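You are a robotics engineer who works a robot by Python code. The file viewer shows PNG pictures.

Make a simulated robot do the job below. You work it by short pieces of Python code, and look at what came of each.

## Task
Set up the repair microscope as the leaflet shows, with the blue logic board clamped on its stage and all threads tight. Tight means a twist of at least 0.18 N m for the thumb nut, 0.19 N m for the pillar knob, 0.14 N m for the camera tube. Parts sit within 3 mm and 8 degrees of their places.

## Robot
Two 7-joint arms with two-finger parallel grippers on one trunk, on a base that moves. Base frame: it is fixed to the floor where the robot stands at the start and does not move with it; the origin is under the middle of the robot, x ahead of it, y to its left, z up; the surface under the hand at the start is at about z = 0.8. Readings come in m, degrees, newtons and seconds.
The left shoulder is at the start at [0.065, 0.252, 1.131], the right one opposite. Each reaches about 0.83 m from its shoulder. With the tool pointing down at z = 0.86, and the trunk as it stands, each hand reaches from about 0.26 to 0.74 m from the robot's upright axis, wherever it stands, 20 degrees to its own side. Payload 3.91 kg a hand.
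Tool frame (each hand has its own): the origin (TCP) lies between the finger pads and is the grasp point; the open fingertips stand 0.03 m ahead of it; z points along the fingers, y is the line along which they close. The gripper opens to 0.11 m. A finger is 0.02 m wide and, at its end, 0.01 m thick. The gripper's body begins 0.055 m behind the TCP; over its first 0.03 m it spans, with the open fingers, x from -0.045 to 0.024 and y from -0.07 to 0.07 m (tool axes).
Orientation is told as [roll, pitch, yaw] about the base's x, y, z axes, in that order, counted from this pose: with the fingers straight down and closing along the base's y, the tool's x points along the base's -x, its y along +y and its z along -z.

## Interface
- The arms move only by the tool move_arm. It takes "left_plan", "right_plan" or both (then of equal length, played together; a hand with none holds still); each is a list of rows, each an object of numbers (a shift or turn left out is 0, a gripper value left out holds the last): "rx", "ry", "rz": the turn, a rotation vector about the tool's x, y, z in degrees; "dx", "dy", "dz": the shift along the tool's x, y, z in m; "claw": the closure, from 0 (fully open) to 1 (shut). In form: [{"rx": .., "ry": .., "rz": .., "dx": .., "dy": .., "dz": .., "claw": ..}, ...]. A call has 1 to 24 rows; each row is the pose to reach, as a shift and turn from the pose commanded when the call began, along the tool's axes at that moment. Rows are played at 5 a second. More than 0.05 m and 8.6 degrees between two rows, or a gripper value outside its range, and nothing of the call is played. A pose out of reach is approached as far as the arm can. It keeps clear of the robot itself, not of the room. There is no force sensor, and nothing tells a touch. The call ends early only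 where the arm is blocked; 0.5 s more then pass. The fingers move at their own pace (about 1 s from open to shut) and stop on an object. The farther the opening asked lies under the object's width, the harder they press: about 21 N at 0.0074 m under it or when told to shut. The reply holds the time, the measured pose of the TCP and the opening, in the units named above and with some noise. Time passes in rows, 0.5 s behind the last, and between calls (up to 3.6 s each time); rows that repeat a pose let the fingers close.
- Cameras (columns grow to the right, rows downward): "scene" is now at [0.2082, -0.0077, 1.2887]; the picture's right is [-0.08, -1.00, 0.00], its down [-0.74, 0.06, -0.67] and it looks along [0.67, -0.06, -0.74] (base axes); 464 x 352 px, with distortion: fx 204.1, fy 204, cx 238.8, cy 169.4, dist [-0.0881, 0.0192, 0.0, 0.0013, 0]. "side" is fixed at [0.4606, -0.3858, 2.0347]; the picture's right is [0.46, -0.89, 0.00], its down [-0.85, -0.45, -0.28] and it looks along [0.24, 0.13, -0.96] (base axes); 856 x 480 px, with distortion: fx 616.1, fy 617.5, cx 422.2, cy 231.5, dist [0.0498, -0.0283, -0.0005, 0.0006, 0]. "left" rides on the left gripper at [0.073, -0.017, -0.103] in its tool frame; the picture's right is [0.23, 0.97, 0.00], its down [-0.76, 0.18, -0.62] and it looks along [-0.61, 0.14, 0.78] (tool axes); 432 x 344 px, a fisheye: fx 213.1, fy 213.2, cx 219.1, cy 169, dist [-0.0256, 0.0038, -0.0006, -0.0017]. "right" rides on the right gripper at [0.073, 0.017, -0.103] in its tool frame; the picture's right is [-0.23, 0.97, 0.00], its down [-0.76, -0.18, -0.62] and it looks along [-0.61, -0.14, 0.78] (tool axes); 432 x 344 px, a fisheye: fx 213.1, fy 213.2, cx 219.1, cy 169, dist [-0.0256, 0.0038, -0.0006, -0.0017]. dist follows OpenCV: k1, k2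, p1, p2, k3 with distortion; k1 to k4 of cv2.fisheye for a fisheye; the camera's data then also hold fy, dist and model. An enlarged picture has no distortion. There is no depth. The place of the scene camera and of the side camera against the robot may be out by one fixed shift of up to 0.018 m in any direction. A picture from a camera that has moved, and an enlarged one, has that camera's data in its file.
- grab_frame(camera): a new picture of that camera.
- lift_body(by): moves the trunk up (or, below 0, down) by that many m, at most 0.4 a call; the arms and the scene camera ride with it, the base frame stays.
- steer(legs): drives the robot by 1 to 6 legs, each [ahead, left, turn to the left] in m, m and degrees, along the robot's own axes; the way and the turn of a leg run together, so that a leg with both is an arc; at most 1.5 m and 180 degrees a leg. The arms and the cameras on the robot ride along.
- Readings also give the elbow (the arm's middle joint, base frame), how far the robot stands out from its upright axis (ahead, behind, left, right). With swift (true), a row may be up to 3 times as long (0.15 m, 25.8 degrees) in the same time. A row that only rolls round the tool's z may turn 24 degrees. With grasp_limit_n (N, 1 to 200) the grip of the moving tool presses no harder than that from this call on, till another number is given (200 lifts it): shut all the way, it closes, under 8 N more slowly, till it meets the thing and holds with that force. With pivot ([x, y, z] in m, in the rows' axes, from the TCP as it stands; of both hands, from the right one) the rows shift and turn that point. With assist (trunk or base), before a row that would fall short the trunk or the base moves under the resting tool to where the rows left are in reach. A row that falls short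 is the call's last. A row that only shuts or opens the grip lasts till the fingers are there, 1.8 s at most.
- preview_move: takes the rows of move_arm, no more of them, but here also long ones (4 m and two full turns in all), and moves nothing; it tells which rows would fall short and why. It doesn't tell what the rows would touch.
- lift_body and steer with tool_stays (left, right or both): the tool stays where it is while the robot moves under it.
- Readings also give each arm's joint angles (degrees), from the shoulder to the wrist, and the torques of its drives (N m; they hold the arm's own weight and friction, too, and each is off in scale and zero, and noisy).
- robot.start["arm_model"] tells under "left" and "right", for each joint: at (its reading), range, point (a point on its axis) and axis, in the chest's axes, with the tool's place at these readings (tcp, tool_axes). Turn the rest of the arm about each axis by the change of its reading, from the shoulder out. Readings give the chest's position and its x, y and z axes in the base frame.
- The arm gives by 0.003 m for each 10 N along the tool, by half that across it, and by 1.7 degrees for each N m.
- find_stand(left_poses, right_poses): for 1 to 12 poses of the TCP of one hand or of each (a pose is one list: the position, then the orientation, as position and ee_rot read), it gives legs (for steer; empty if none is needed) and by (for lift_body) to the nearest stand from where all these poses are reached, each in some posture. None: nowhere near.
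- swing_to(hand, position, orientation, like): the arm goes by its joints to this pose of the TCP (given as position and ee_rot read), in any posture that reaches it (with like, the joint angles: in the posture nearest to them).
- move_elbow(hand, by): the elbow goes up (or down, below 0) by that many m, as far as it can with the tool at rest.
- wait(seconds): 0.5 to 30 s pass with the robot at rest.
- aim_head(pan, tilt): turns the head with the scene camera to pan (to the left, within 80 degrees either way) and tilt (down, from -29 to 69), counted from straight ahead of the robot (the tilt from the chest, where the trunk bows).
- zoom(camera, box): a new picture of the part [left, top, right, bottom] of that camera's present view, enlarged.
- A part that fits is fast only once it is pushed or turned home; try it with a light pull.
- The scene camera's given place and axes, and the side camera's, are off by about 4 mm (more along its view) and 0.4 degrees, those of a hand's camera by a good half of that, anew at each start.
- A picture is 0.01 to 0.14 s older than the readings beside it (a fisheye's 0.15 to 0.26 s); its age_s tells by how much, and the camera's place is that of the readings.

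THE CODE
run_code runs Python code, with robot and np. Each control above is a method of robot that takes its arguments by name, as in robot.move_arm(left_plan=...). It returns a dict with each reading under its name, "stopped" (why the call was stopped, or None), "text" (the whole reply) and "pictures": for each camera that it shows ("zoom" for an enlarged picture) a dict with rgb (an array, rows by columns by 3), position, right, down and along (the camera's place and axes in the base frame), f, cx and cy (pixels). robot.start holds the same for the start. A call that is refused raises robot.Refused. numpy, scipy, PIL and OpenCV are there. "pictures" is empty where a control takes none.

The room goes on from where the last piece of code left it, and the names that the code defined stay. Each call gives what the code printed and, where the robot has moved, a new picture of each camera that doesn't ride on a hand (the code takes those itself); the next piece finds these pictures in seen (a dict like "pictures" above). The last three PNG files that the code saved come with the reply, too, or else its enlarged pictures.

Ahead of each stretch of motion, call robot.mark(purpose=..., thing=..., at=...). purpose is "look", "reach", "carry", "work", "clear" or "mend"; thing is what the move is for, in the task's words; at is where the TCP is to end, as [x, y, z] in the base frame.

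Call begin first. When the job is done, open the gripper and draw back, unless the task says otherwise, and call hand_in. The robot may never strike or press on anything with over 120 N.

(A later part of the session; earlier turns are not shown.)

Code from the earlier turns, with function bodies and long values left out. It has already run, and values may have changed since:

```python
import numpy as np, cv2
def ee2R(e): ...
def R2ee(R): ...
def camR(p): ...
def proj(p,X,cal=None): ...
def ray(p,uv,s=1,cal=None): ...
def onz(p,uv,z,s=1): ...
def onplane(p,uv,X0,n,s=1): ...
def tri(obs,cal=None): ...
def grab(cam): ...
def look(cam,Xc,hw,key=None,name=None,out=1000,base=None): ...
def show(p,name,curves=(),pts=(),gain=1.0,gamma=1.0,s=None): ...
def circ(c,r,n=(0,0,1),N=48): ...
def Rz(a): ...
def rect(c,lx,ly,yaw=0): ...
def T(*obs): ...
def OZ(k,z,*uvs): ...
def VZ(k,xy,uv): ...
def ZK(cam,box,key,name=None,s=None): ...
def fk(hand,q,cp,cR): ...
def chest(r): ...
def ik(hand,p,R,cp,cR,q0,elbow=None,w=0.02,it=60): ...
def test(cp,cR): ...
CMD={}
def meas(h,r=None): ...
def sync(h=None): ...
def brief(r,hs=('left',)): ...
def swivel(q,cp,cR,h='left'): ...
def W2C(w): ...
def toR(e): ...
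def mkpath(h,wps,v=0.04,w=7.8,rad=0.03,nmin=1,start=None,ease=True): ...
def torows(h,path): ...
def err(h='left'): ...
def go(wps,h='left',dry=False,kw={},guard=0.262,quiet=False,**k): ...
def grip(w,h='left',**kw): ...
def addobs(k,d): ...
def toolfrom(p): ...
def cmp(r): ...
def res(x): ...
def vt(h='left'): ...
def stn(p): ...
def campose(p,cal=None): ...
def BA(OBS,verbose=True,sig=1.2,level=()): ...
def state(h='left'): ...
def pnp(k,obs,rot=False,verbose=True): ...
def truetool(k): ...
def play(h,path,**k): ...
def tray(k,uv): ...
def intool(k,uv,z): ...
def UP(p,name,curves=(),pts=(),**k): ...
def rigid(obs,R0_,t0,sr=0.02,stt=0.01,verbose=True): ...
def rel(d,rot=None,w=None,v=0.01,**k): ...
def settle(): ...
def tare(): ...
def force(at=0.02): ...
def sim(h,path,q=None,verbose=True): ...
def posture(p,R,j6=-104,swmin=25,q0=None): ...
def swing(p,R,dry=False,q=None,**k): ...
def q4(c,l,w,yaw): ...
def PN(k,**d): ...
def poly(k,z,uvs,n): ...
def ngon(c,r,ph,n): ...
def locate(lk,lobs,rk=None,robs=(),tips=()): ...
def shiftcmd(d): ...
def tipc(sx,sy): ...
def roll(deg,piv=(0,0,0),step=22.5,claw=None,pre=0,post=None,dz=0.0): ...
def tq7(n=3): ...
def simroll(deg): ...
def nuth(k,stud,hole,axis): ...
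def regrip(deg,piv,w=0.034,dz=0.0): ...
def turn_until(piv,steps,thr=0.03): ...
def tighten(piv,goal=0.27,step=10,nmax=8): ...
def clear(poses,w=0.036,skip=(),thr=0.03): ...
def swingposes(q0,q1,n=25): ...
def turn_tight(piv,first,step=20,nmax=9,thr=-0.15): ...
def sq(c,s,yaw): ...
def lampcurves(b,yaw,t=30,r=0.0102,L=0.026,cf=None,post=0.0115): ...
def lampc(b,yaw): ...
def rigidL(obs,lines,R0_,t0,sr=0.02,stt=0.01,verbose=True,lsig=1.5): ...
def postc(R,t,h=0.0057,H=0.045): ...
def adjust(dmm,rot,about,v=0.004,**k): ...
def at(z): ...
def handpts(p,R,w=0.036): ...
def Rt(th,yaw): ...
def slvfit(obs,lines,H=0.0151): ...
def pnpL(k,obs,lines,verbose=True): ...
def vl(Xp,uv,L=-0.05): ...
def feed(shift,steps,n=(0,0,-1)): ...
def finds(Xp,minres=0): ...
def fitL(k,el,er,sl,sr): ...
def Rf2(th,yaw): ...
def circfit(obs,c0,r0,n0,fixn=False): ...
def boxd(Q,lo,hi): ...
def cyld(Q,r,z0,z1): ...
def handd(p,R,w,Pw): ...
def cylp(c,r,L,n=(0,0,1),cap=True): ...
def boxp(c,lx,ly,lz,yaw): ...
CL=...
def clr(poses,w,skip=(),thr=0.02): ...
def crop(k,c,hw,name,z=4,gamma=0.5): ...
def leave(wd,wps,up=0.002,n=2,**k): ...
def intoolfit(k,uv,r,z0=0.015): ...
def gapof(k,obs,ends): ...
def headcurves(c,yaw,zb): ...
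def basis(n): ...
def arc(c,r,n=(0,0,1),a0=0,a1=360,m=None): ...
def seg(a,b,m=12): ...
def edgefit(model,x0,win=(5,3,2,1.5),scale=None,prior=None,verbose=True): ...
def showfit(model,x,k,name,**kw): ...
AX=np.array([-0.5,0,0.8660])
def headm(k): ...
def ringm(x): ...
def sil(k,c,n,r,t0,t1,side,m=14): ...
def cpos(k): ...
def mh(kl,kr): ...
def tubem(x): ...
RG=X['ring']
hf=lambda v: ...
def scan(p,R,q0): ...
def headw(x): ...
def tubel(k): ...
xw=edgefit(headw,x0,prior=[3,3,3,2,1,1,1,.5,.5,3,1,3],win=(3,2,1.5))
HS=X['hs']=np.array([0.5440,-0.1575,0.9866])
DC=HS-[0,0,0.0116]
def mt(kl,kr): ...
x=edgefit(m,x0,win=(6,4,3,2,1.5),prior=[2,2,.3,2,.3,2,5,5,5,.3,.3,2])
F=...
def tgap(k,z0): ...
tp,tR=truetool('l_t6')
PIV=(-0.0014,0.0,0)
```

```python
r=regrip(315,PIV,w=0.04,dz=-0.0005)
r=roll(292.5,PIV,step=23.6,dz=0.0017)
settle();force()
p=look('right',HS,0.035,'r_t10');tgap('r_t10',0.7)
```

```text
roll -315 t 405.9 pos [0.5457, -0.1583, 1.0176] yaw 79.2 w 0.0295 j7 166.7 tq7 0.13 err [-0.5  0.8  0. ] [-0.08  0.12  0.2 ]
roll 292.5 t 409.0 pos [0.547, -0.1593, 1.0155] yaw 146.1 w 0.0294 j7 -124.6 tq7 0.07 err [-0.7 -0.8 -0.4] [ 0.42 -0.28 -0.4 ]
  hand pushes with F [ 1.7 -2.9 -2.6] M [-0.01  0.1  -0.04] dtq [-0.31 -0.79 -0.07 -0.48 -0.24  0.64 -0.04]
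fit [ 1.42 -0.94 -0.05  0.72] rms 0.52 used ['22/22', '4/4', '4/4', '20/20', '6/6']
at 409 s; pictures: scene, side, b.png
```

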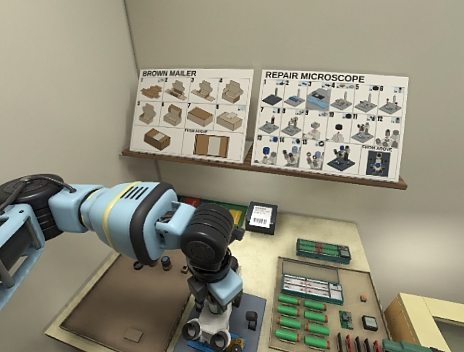

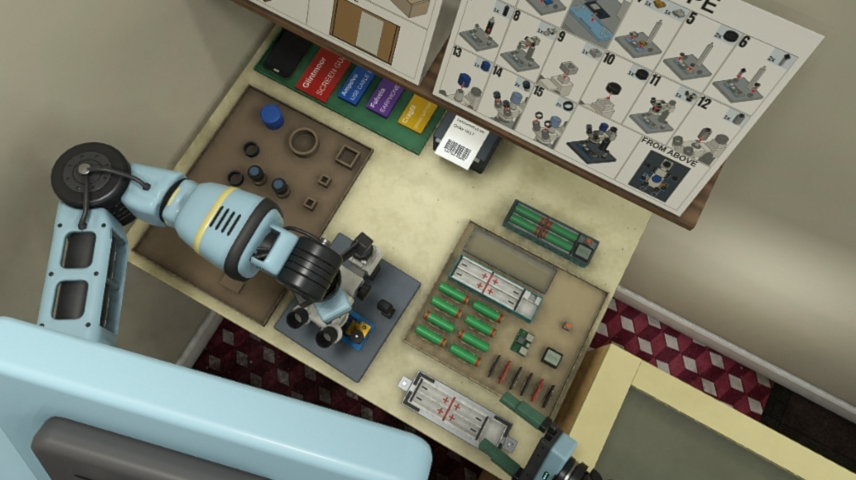

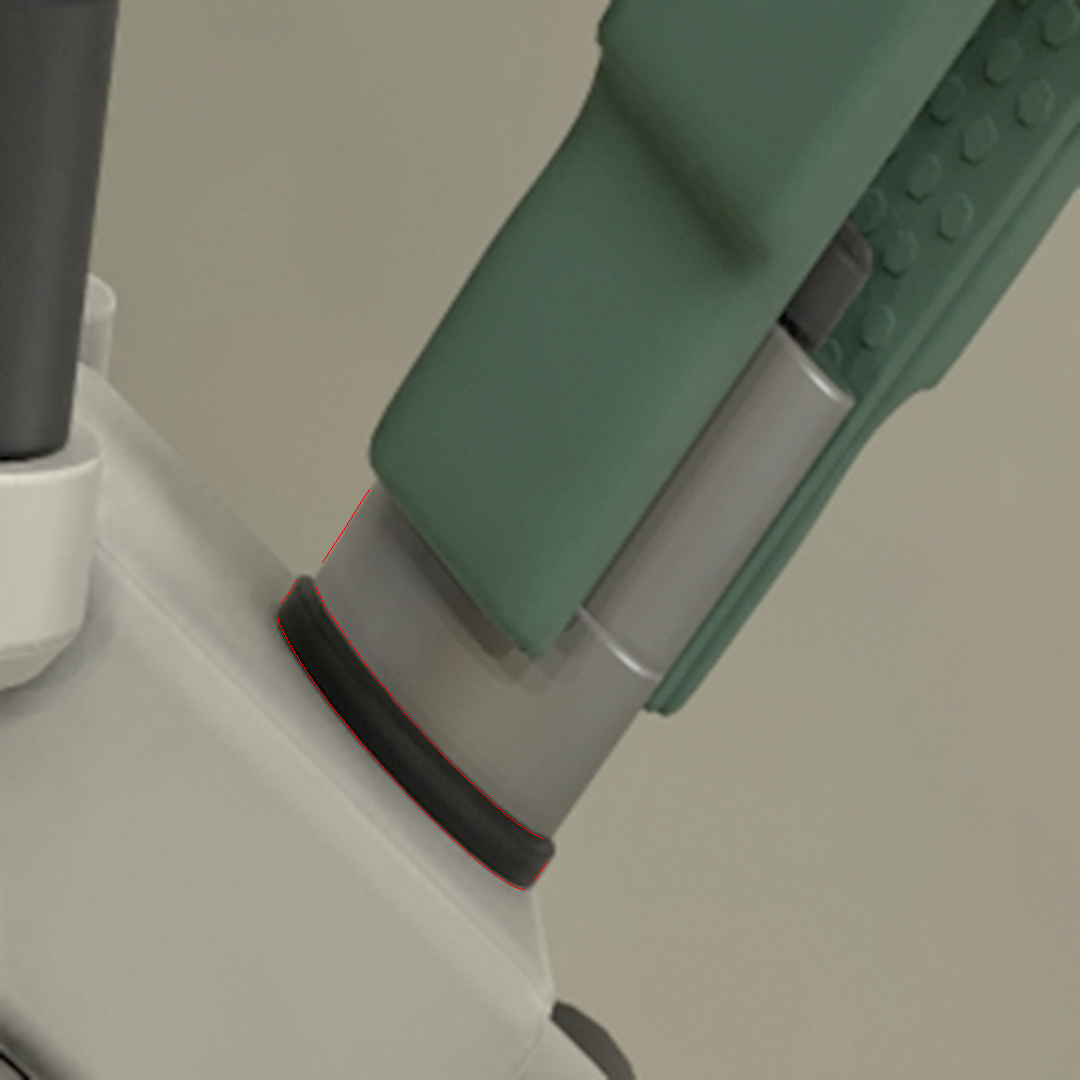

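```python
r=regrip(258.75,PIV,w=0.04,dz=0)
r=roll(80,PIV,step=23.6,dz=0.001)
if r['left_joint torques'][6]>-0.02:
    tot,ok=turn_tight(PIV,15,step=15,nmax=9,thr=-0.03)
    print(tot,ok)
print(tq7())
p=look('side',RG+[-0.012,0,0.04],0.062,'sd_t11');showfit(headw,xw,'sd_t3','a.png');show(p,'a.png',curves=[pts for kk,pts,pol in headw(xw) if kk=='sd_t3'])
```

```text
roll -258.75 t 413.0 pos [0.5459, -0.1598, 1.0155] yaw 45.2 w 0.0294 j7 133.2 tq7 0.08 err [ 0.4 -1.1 -0.4] [ 0.   -0.14 -0.05]
roll 80 t 414.5 pos [0.5459, -0.1568, 1.0155] yaw -34.9 w 0.029 j7 53.6 tq7 0.06 err [0.6 0.1 0.6] [ 0.27 -0.31 -0.15]
roll 15 t 415.0 pos [0.5462, -0.1567, 1.0156] yaw -49.8 w 0.029 j7 38.8 tq7 0.05 err [ 0.6 -0.   0.7] [ 0.33 -0.24 -0.05]
roll 15 t 415.6 pos [0.5464, -0.1564, 1.0155] yaw -64.8 w 0.029 j7 23.8 tq7 0.05 err [0.5 0.1 0.6] [ 0.22 -0.23 -0.05]
roll 15 t 416.2 pos [0.5463, -0.1572, 1.0158] yaw -80.0 w 0.029 j7 8.7 tq7 0.05 err [ 0.1 -0.8  0.9] [ 0.15 -0.28 -0.25]
roll 15 t 416.8 pos [0.5466, -0.1572, 1.0158] yaw -94.5 w 0.029 j7 -6.2 tq7 -0.04 err [-0.  -0.9  0.9] [ 0.19 -0.12  0.25]
60 True
[0.01, 0.05, 0.07]
at 418 s; pictures: scene, side, a.png
```

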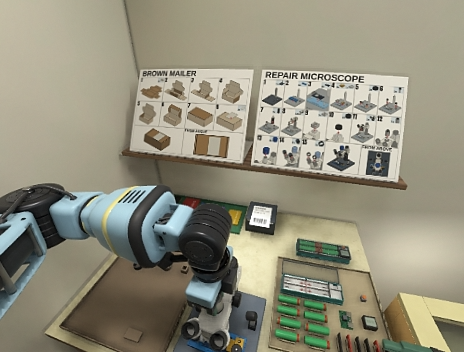

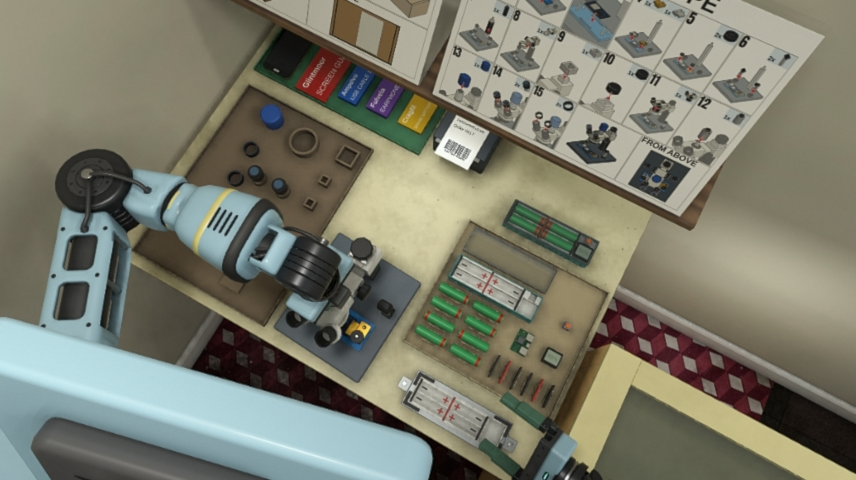

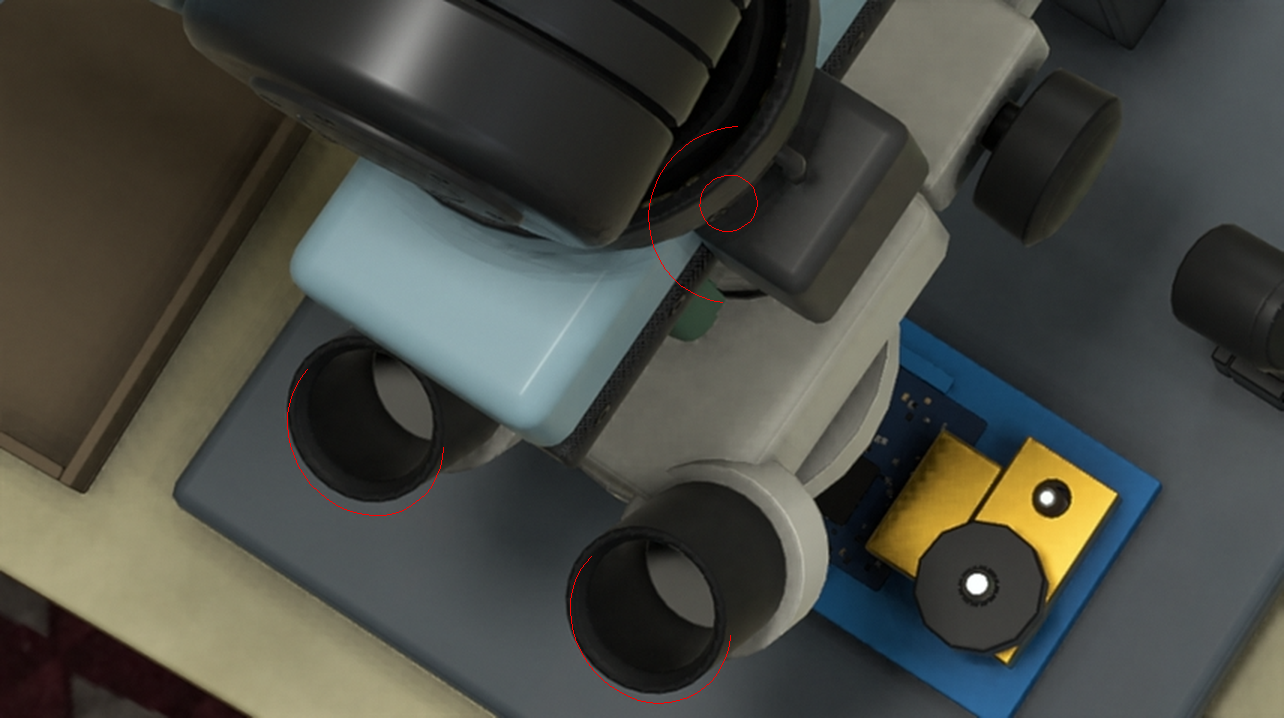

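```python
for i in range(4):
    r=roll(10,PIV)
    if r['left_joint torques'][6]<-0.15: break
print(tq7(3))
p=look('side',RG+[-0.012,0,0.04],0.062,'sd_t12');show(p,'a.png',curves=[pts for kk,pts,pol in headw(xw) if kk=='sd_t3'])
p=look('right',RG+[0,0,0.03],0.07,'r_t12');show(p,'c.png',gamma=0.8)
```

```text
roll 10 t 419.0 pos [0.5463, -0.1571, 1.0157] yaw -104.8 w 0.0295 j7 -16.3 tq7 -0.15 err [-0.5 -0.7  0.8] [ 0.14 -0.24 -0.05]
roll 10 t 419.5 pos [0.5463, -0.1571, 1.0157] yaw -114.2 w 0.0295 j7 -25.8 tq7 -0.26 err [-0.8 -0.6  0.8] [ 0.14 -0.17  0.55]
[-0.21, -0.18, -0.15]
at 421 s; pictures: scene, side, a.png, c.png
```

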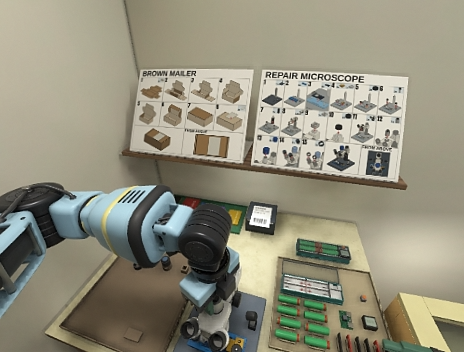

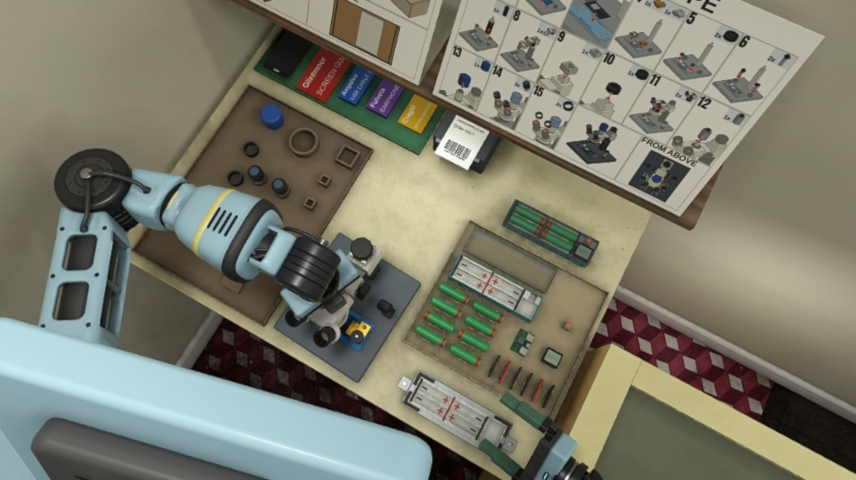

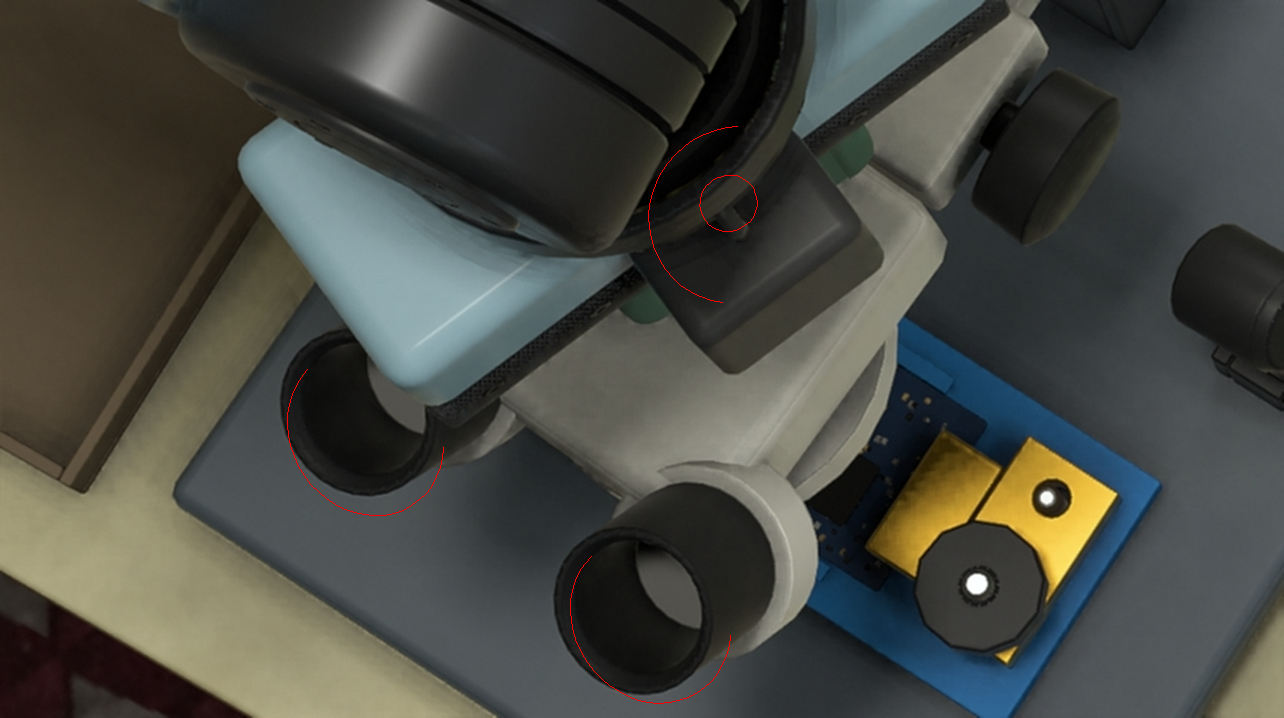

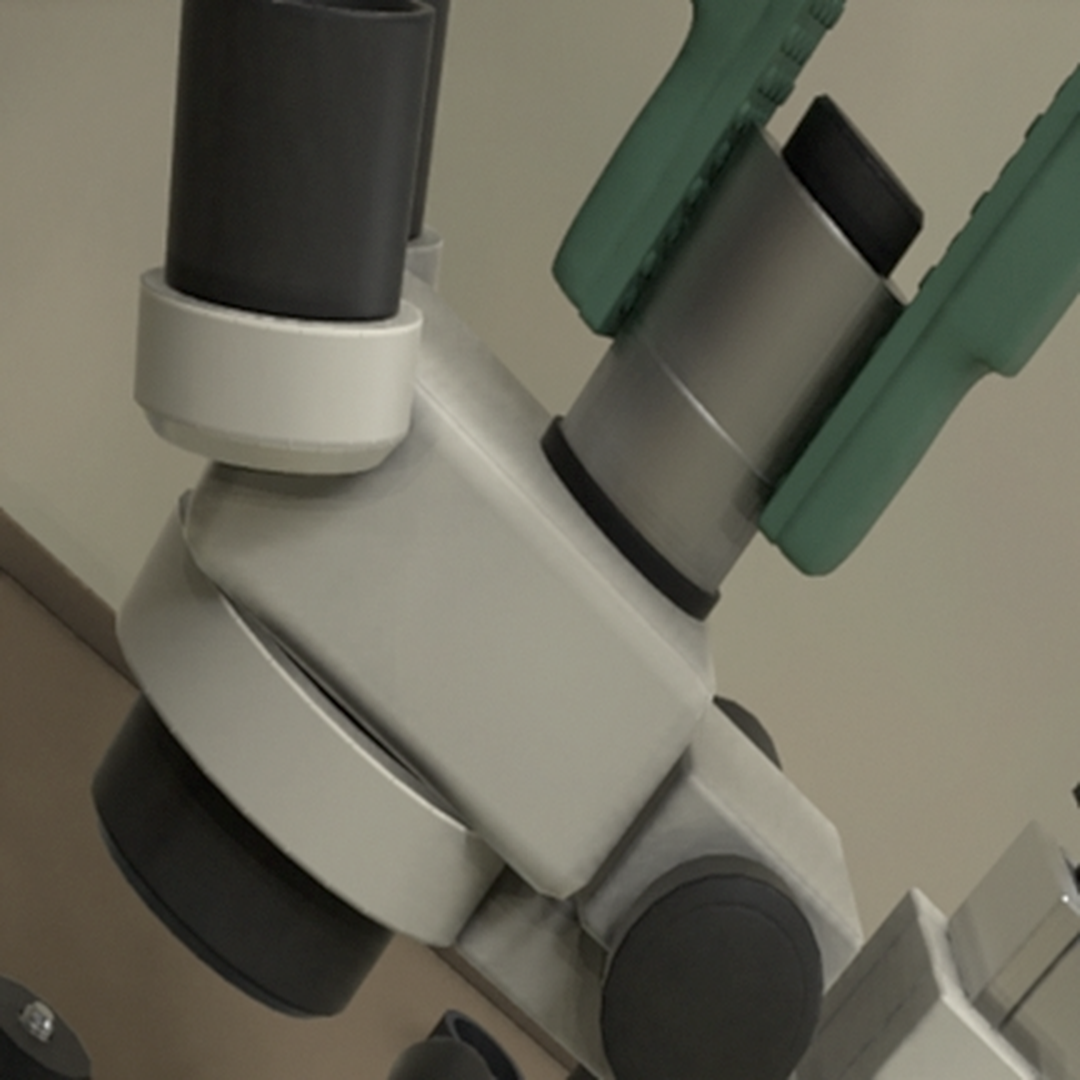

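```python
def mouths(k,x0=None,arcs=((70,290),(70,290))):
    def m(x):
        o=np.array([x[0],x[1],xw[2]])/1000;Q=Rz(x[2]);f=lambda v:o+Q@np.array(v)
        return [(k,arc(f([xw[4]/1000,s*0.030,xw[5]/1000]),0.0149,Q@AX,a0=a[0],a1=a[1]),0) for s,a in zip((-1,1),arcs)]
    x=edgefit(m,x0 if x0 is not None else [544,-157.5,-4.6],win=(10,6,3,2,1.5),prior=[3,3,5])
    showfit(m,x,k,'a.png');Q=Rz(x[2]);b=np.array([x[0],x[1],0])+Q@np.array([-18.7,0,0]);print('barrel axis',b[:2],'ring',RG[:2]*1000);return x
mouths('sd_t3');mouths('sd_t11');x=mouths('sd_t12',[545,-157.5,-7])
```

```text
fit [ 544.01 -157.48   -4.67] rms 0.33 used ['31/31', '31/31']
barrel axis [ 525.3744 -155.9537] ring [ 525.4 -156. ]
fit [ 545.39 -157.04   -5.57] rms 0.37 used ['31/31', '31/31']
barrel axis [ 526.7768 -155.2263] ring [ 525.4 -156. ]
fit [ 544.87 -156.94   -7.01] rms 0.33 used ['31/31', '30/31']
barrel axis [ 526.3069 -154.659 ] ring [ 525.4 -156. ]
at 421 s; pictures: a.png
```

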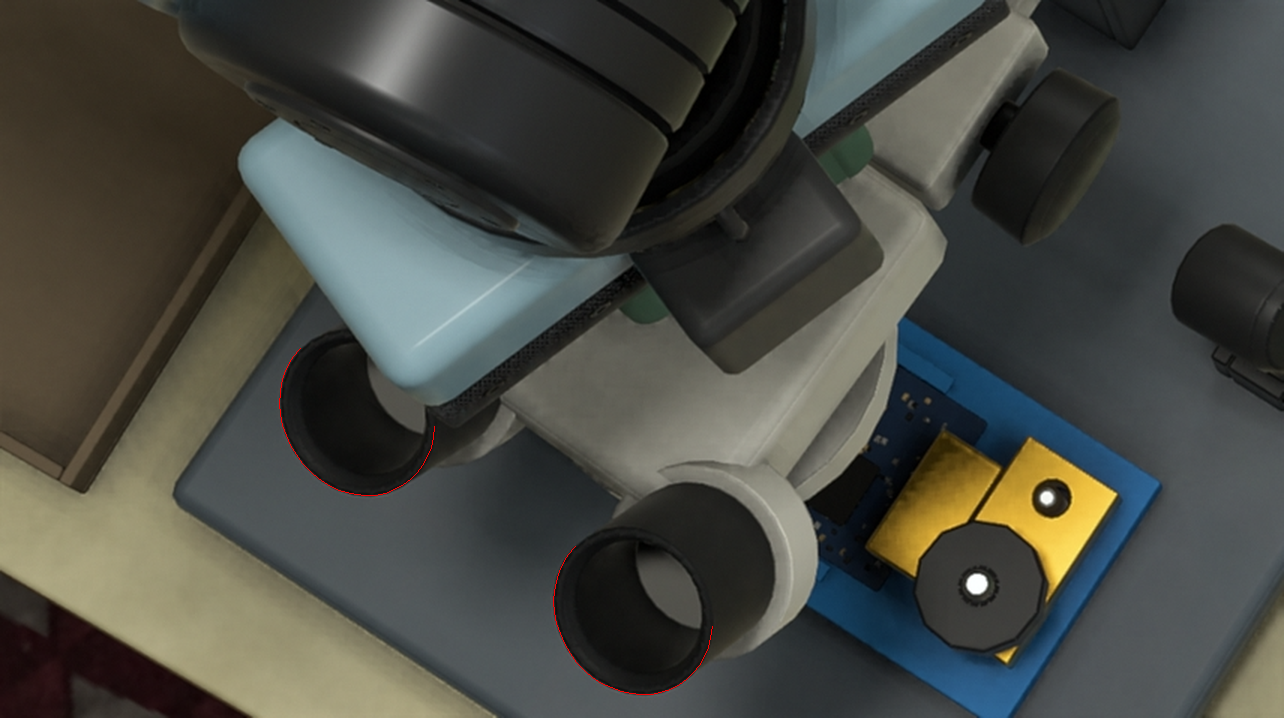

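```python
robot.mark(purpose='work',thing='head',at=CMD['left'][0].tolist())
r=adjust([-0.6,-0.2,0],[0,0,2.9],[PIV[0],0,0.04],v=0.004)
print(tq7(1))
p=look('side',RG+[-0.012,0,0.04],0.062,'sd_t13');x=mouths('sd_t13',[544.5,-157.3,-5])
```

```text
left t 421.5 pos [0.5455, -0.1572, 1.0152] rot [0.2, -0.1, -112.7] w 0.0295 
  q [91.6, 37.5, -89.3, 126.1, 81.8, -90.3, -24.2] tq [9.29, 1.85, 6.46, -0.49, 0.2, 0.03, 0.19] elb [0.5059, 0.152, 1.2086]
  err mm [-0.91 -0.57  0.3 ] deg [-0.17 -0.15 -0.85]
[0.21]
fit [ 545.18 -157.59   -5.39] rms 0.41 used ['31/31', '31/31']
barrel axis [ 526.5579 -155.8351] ring [ 525.4 -156. ]
at 422 s; pictures: scene, side, a.png
```

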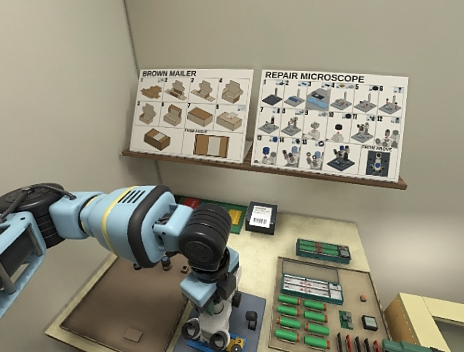

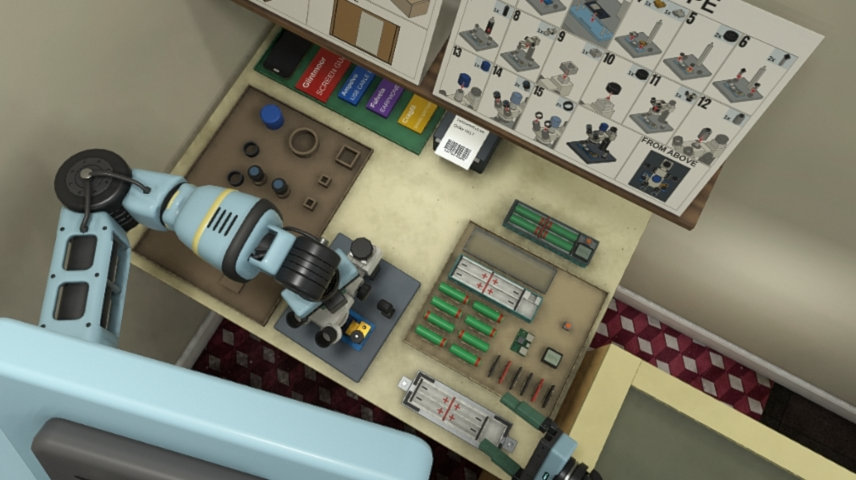

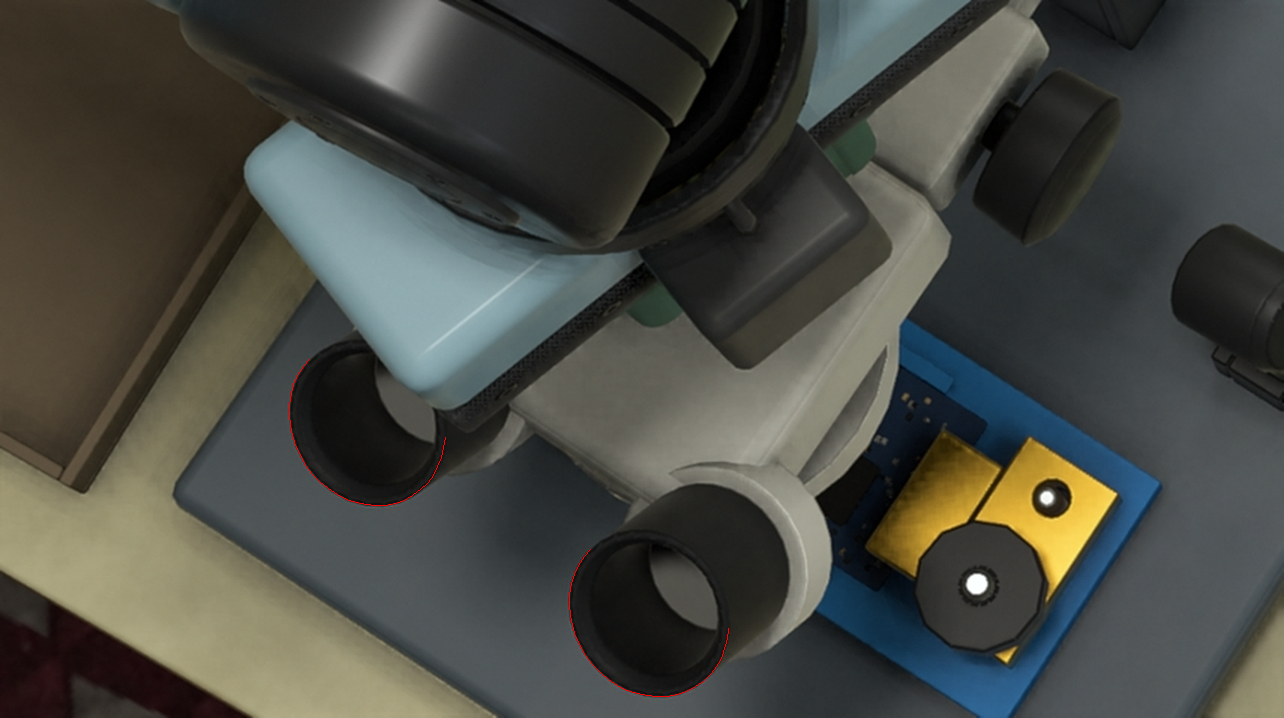

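```python
BC=np.array([0.8375,0.1855,0.837])
p=look('side',BC,0.05,'sd_c2')
def bcm(x):
    c=x[:3]/1000
    return [('sd_c2',arc(c-[0,0,0.003],x[3]/1000,a0=-50,a1=110),0),('sd_c2',arc([c[0],c[1],0.8025],x[3]/1000,a0=160,a1=290),0),('sd_c2',sil('sd_c2',c,(0,0,1),x[3]/1000,-0.03,-0.005,1,8),0),('sd_c2',sil('sd_c2',c,(0,0,1),x[3]/1000,-0.03,-0.005,-1,8),0)]
xb=edgefit(bcm,[837.5,185.5,837,21.8],win=(6,4,2));showfit(bcm,xb,'sd_c2','a.png',gamma=0.8)
CL['tube']=cylp(HS+[0,0,0.032],0.015,0.044)
p0,R0_=CMD['left']
for th in (14,17,20):
    RC=Rt(th,19.5);u=Rz(19.5)@np.array([1,0,0])
    gc=np.array([xb[0]/1000,xb[1]/1000,0.812+0.03*np.cos(np.radians(th))])-u*0.016*np.tan(np.radians(th))
    pathK=leave(0.05,[(p0+[0,0,0.025],R0_,0.05),(p0+[0.003,0.005,0.055],Rt(0,-100),0.055),(np.array([0.68,-0.01,1.04]),Rt(th/2,-40),0.07),(gc+[-0.012,-0.008,0.075],RC,0.07),(gc+[0,0,0.04],RC,0.07,0.02)],up=0.0)
    o=sim('left',pathK);o2=sim('left',mkpath('left',[(gc,RC)],start=(gc+[0,0,0.04],RC),v=0.02),q=o[0])
```

```text
fit [836.66 184.17 839.09  21.99] rms 0.43 used ['19/22', '18/18', '8/8', '6/8']
sim left rows 23 err 0.0000 elbow ymax 0.227 zmin 1.153 end [0.494 0.148 1.153] q [ 79.  37. -82.  40.  77. -61.  24.] j6 -94..-61 j7 -24..31 j2min 37
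sim left rows 4 err 0.0000 elbow ymax 0.145 zmin 1.132 end [0.504 0.118 1.132] q [ 76.  31. -81.  28.  79. -57.  18.] j6 -60..-57 j7 18..23 j2min 31
sim left rows 23 err 0.0000 elbow ymax 0.231 zmin 1.152 end [0.484 0.162 1.152] q [ 78.  40. -82.  46.  74. -59.  28.] j6 -94..-59 j7 -24..34 j2min 38
sim left rows 4 err 0.0000 elbow ymax 0.159 zmin 1.132 end [0.492 0.138 1.132] q [ 75.  35. -82.  36.  76. -54.  24.] j6 -58..-54 j7 24..28 j2min 35
sim left rows 23 err 0.0000 elbow ymax 0.234 zmin 1.151 end [0.476 0.172 1.151] q [ 77.  42. -82.  50.  71. -56.  32.] j6 -94..-56 j7 -24..37 j2min 38
sim left rows 4 err 0.0000 elbow ymax 0.170 zmin 1.131 end [0.482 0.152 1.131] q [ 74.  38. -82.  42.  72. -51.  29.] j6 -55..-51 j7 29..32 j2min 38
at 422 s; pictures: a.png
```

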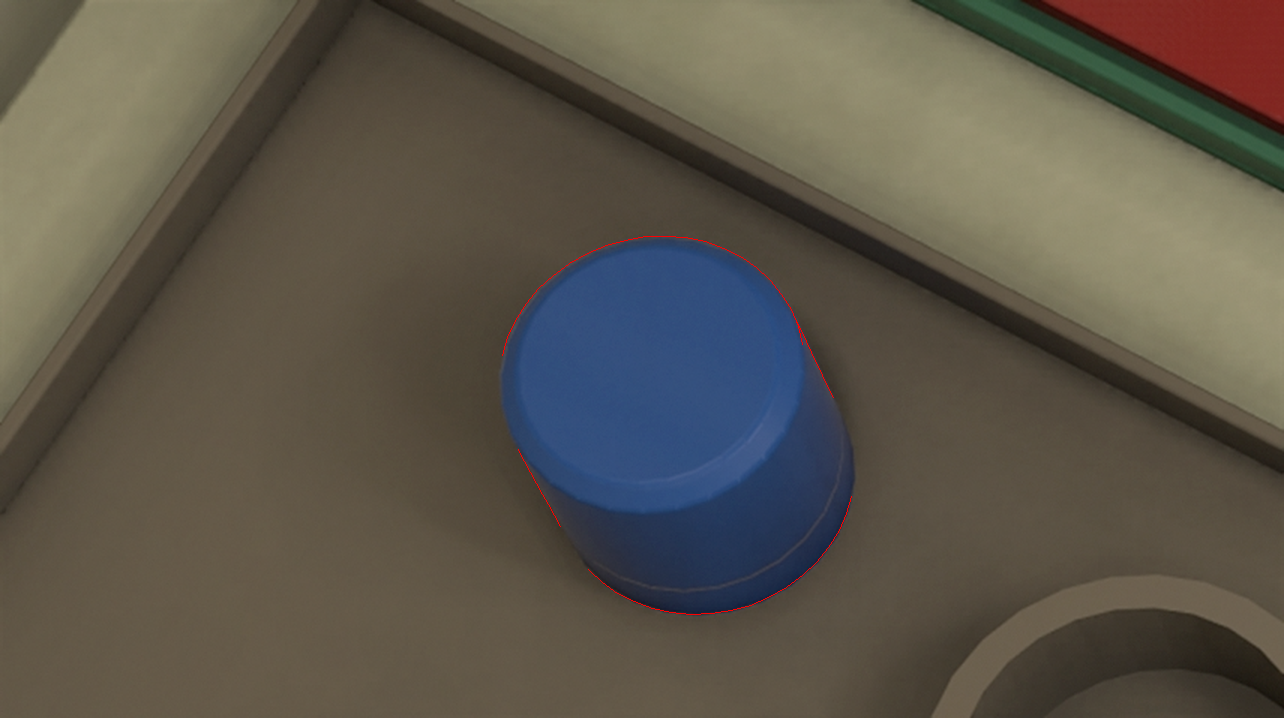

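```python
th=17;RC=Rt(th,19.5);u=Rz(19.5)@np.array([1,0,0])
gc=np.array([0.8367,0.1842,0.812+0.03*np.cos(np.radians(th))])-u*0.016*np.tan(np.radians(th))
pathK=leave(0.05,[(p0+[0,0,0.025],R0_,0.05),(p0+[0.003,0.005,0.058],Rt(0,-100),0.055),(np.array([0.68,-0.01,1.04]),Rt(th/2,-40),0.07),(gc+[-0.012,-0.008,0.075],RC,0.07),(gc+[0,0,0.04],RC,0.07,0.02)],up=0.0)
o=sim('left',pathK);print([np.round(a,3).tolist() for a,b,c in pathK[:8]])
clr([(a,b) for a,b,c in pathK[2:5]],0.05,thr=0.03);clr([(a,b) for a,b,c in pathK[5:]],0.065,thr=0.03);clr([(gc,RC)],0.06,thr=0.03)
qg=sim('left',mkpath('left',[(gc,RC)],start=(gc+[0,0,0.04],RC),v=0.02),q=o[0])[0]
for be in (0,20,40):
    Rp_=Rt(th,be);tp=np.array([0.5445,-0.1575,1.063])-Rz(be)@np.array([0.005,0,0])
    pp_=mkpath('left',[(gc+[0,0,0.03],RC,None,0.02),(np.array([0.76,0.10,0.98]),RC),(np.array([0.6,-0.09,1.09]),Rp_),(tp+[0,0,0.02],Rp_),(tp,Rp_,None,0.012),(tp-[0,0,0.012],Rp_)],start=(gc,RC))
    sim('left',pp_,q=qg)
```

```text
sim left rows 23 err 0.0000 elbow ymax 0.231 zmin 1.152 end [0.484 0.162 1.152] q [ 78.  40. -82.  46.  74. -59.  28.] j6 -94..-59 j7 -24..34 j2min 38
[[0.546, -0.157, 1.015], [0.546, -0.157, 1.015], [0.546, -0.156, 1.034], [0.548, -0.154, 1.058], [0.555, -0.146, 1.07], [0.571, -0.129, 1.068], [0.587, -0.111, 1.063], [0.603, -0.093, 1.059]]
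clr {'head': (25.0, 'finger', 0), 'tube': (8.2, 'finger', 0)}
clr {'tube': (19.3, 'finger', 0), 'bluecam': (16.0, 'finger', 17)}
clr {'bluecam': (7.3, 'finger', 0), 'rimB': (17.0, 'finger', 0), 'floor': (8.1, 'finger', 0)}
sim left rows 4 err 0.0000 elbow ymax 0.159 zmin 1.132 end [0.492 0.138 1.132] q [ 75.  35. -82.  36.  76. -54.  24.] j6 -58..-54 j7 24..28 j2min 35
sim left rows 18 err 0.0000 elbow ymax 0.236 zmin 1.137 end [0.508 0.149 1.21 ] q [ 92.  38. -85. 138.  68. -97.  98.] j6 -99..-55 j7 25..98 j2min 37
sim left rows 18 err 0.0000 elbow ymax 0.232 zmin 1.137 end [0.52  0.128 1.206] q [  91.   33.  -85.  136.   70. -104.  119.] j6 -106..-55 j7 25..119 j2min 33
sim left rows 18 err 0.0000 elbow ymax 0.229 zmin 1.137 end [0.531 0.11  1.228] q [  96.   30.  -90.  132.   76. -104.  140.] j6 -106..-55 j7 25..140 j2min 30
at 422 s; pictures: none, as the robot has not moved
```

```python
robot.mark(purpose='reach',thing='camera',at=gc.tolist())
r=play('left',pathK);settle();state()
p=look('left',np.array([0.8367,0.1842,0.825]),0.045,'l_c3')
def bcl(k,yaw):
    def m(x):
        c=x[:3]/1000;rr=0.022
        return [(k,arc(c-[0,0,0.003],rr,a0=yaw-75,a1=yaw+75),0),(k,arc([c[0],c[1],c[2]-x[3]/1000],rr,a0=yaw+110,a1=yaw+250),0),(k,sil(k,c,(0,0,1),rr,-0.03,-0.005,1,8),0),(k,sil(k,c,(0,0,1),rr,-0.03,-0.005,-1,8),0)]
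    return m
xb2=edgefit(bcl('l_c3',19.5),[836.7,184.2,839,37],win=(8,5,3,2),prior=[3,3,1,1]);showfit(bcl('l_c3',19.5),xb2,'l_c3','a.png',gamma=0.8)
p=look('side',RG+[-0.012,0,0.04],0.062,'sd_c4');show(p,'b.png')
p=look('right',RG+[0,0,0.04],0.07,'r_c4');show(p,'c.png',gamma=0.8)
```

```text
left t 427.3 pos [0.8312, 0.1844, 0.8802] rot [0.1, -17.1, 19.4] w 0.0699 
  q [78.1, 40.6, -81.5, 46.5, 73.3, -58.8, 28.8] tq [15.39, 3.54, 6.07, 0.59, 0.1, 0.55, 0.13] elb [0.4833, 0.1622, 1.15]
  err mm [-0.89  1.83 -0.49] deg [ 0.12 -0.06 -0.07]
cam-cmd [-1.3  0.4 -0.9] [ 0.1  -0.21  0.08] read-cmd [-1.   1.8 -0.6]
fit [838.02 184.41 839.42  36.47] rms 0.43 used ['17/21', '19/20', '8/8', '8/8']
at 428 s; pictures: scene, side, a.png, b.png, c.png
```

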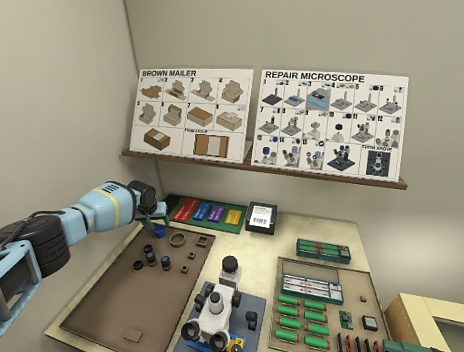

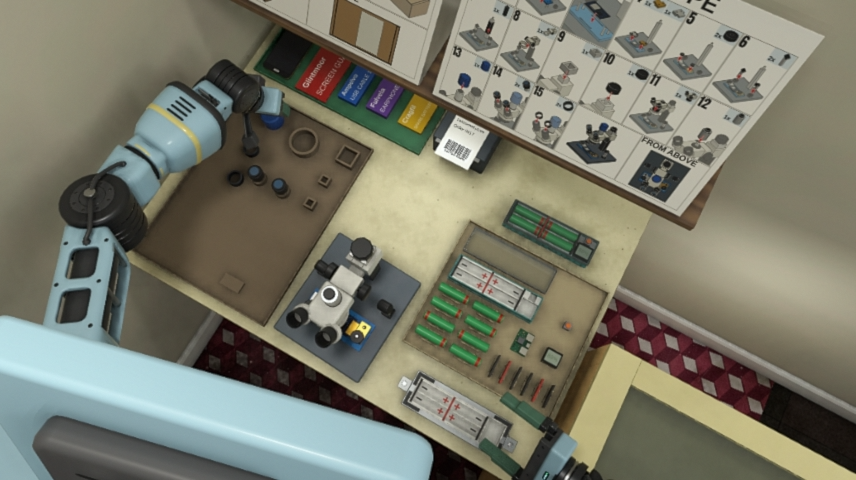

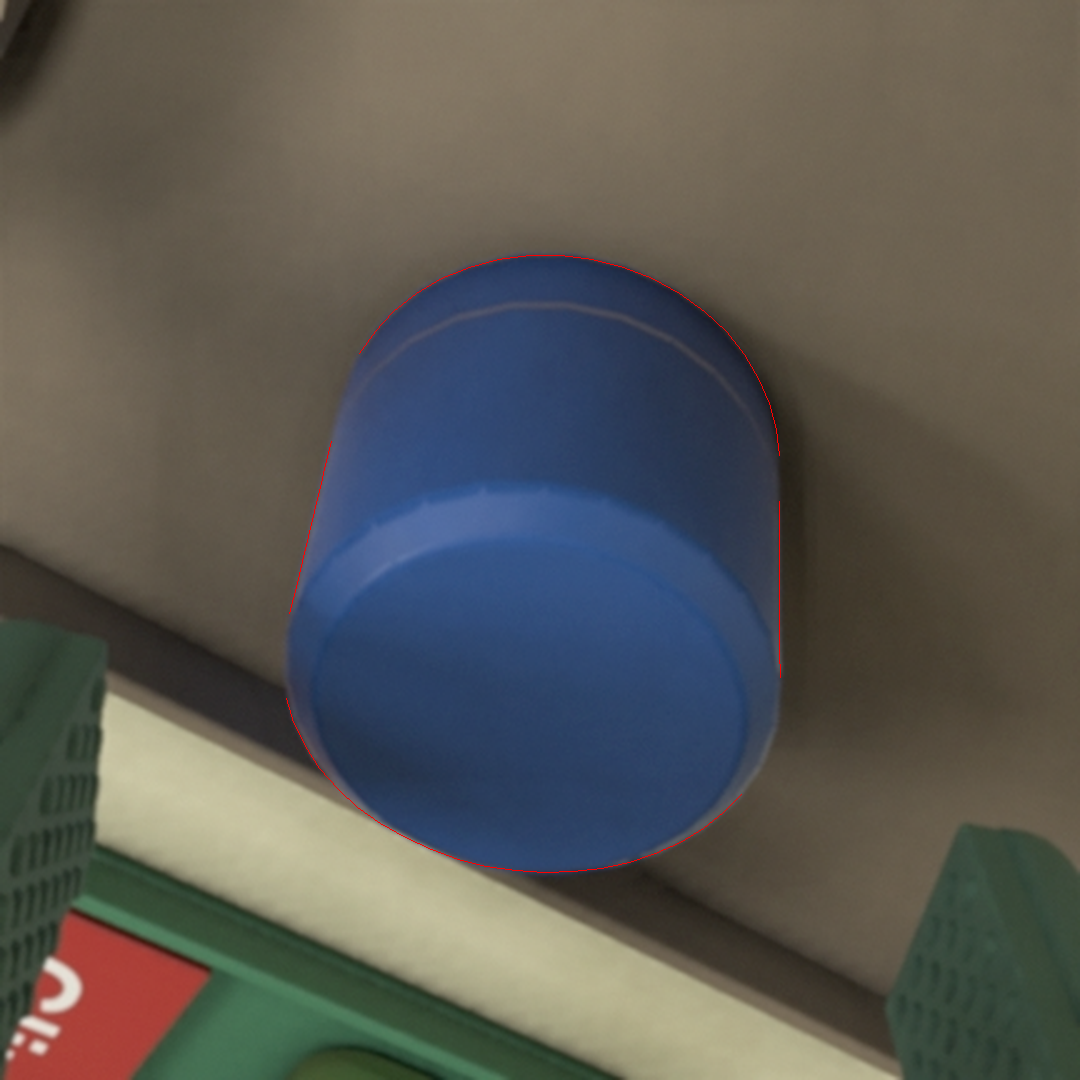

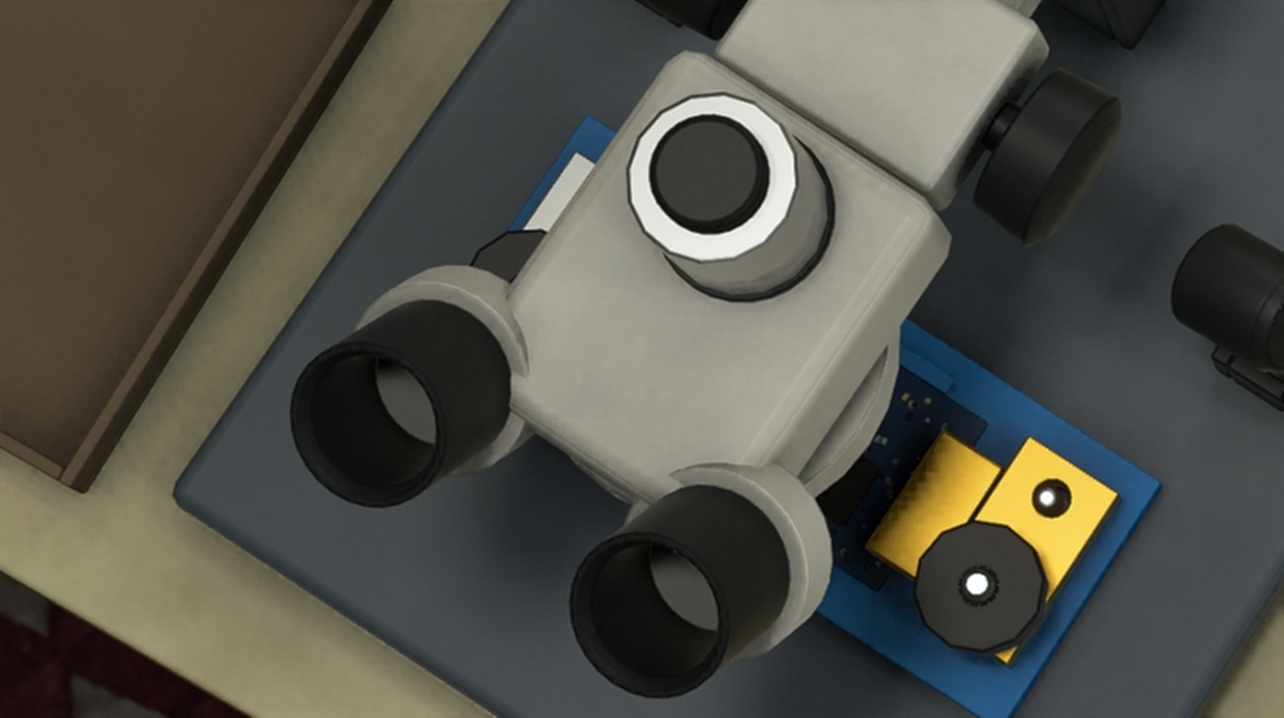

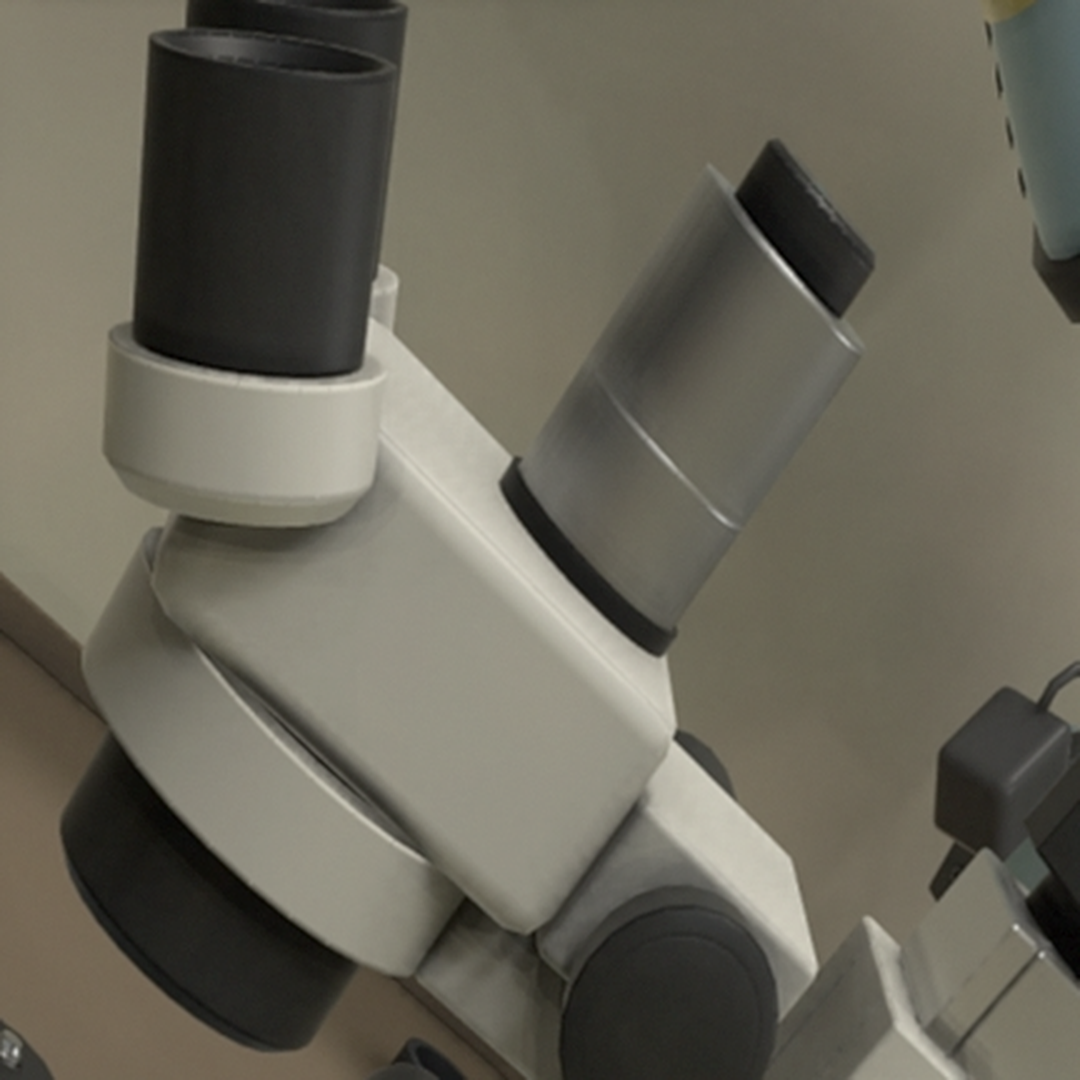

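```python
gc=gc+[0.002,-0.0003,0.0005]
robot.mark(purpose='reach',thing='camera',at=gc.tolist())
r=go([(gc+[0,0,0.015],RC,0.062),(gc,RC,0.054,0.01)],v=0.02)
r=grip(0);settle();state()
p=look('left',np.array([0.8375,0.1842,0.825]),0.045,'l_c5')
def bcl2(k,yaw):
    def m(x):
        c=x[:3]/1000;rr=0.022
        return [(k,arc(c-[0,0,0.003],rr,a0=yaw-50,a1=yaw+50),0),(k,arc([c[0],c[1],c[2]-0.037],rr,a0=yaw+115,a1=yaw+245),0),(k,arc(c-[0,0,0.003],rr,a0=yaw+120,a1=yaw+240),0)]
    return m
xb3=edgefit(bcl2('l_c5',19.5),[838,184.4,839.4],win=(8,5,3,2),prior=[3,3,1]);showfit(bcl2('l_c5',19.5),xb3,'l_c5','a.png',gamma=0.8)
tp,tR=truetool('l_c5');CT=tR.T@(xb3/1000-tp);CBo=tR.T@(xb3/1000-[0,0,0.037]-tp);print(CT,CBo)
def spm(x):
    c=x[:3]/1000;dr=np.array([x[5],0,x[6]])/1000;h=x[3]/1000;rs=x[4]/1000;k='r_c4'
    return [('sd_c4',arc(c,0.0145),0),('sd_c4',arc(c+[0,0,h-0.001],rs,a0=0,a1=150),0),
      (k,arc(RG+dr-[0,0,0.016],0.03285,a0=200,a1=310),0),(k,sil(k,RG+dr,(0,0,1),0.03285,-0.015,-0.002,-1,8),0),
      (k,sil(k,c+dr,(0,0,1),rs,0.001,0.005,1,5),0),(k,sil(k,c+dr,(0,0,1),rs,0.001,0.005,-1,5),0),(k,arc(c+dr+[0,0,h],rs-0.001,a0=20,a1=130),0),(k,arc(c+dr,0.0145,a0=215,a1=295),0)]
xs=edgefit(spm,[545,-157.5,1010.5,7,9.7,1.4,-1.5],win=(5,3,2,1.5),prior=[2,2,2,1,.5,2,2]);showfit(spm,xs,'sd_c4','b.png');showfit(spm,xs,'r_c4','c.png')
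```

```text
left t 428.8 pos [0.8344, 0.1815, 0.8397] rot [0.1, -17.1, 19.4] w 0.0541 
  q [74.8, 34.8, -80.0, 35.9, 74.3, -54.5, 23.6] tq [16.25, 4.5, 4.91, 0.73, 0.14, 0.56, 0.18] elb [0.4931, 0.1362, 1.1267]
  err mm [ 0.31 -0.77 -1.49] deg [ 0.12 -0.06 -0.07]
left t 429.8 pos [0.8344, 0.1815, 0.8399] rot [0.1, -17.1, 19.4] w 0.0431 
  q [74.8, 34.9, -80.0, 35.9, 74.3, -54.5, 23.6] tq [16.04, 3.91, 4.79, 0.5, 0.14, 0.49, 0.12] elb [0.4918, 0.1352, 1.1275]
  err mm [ 0.31 -0.77 -1.29] deg [ 0.12 -0.06 -0.07]
cam-cmd [-0.8 -0.8 -1.1] [ 0.04 -0.17  0.07] read-cmd [ 0.3 -0.8 -1.3]
fit [837.42 182.91 840.6 ] rms 0.66 used ['12/14', '17/18', '16/17']
[-0.0043  0.      0.0008] [0.0066 0.     0.0361]
fit [ 544.51 -157.73 1011.39    6.27    9.76    1.41   -1.96] rms 0.43 used ['31/51', '21/21', '14/15', '8/8', '5/5', '5/5', '14/15', '11/11']
at 430 s; pictures: scene, side, a.png, b.png, c.png
```

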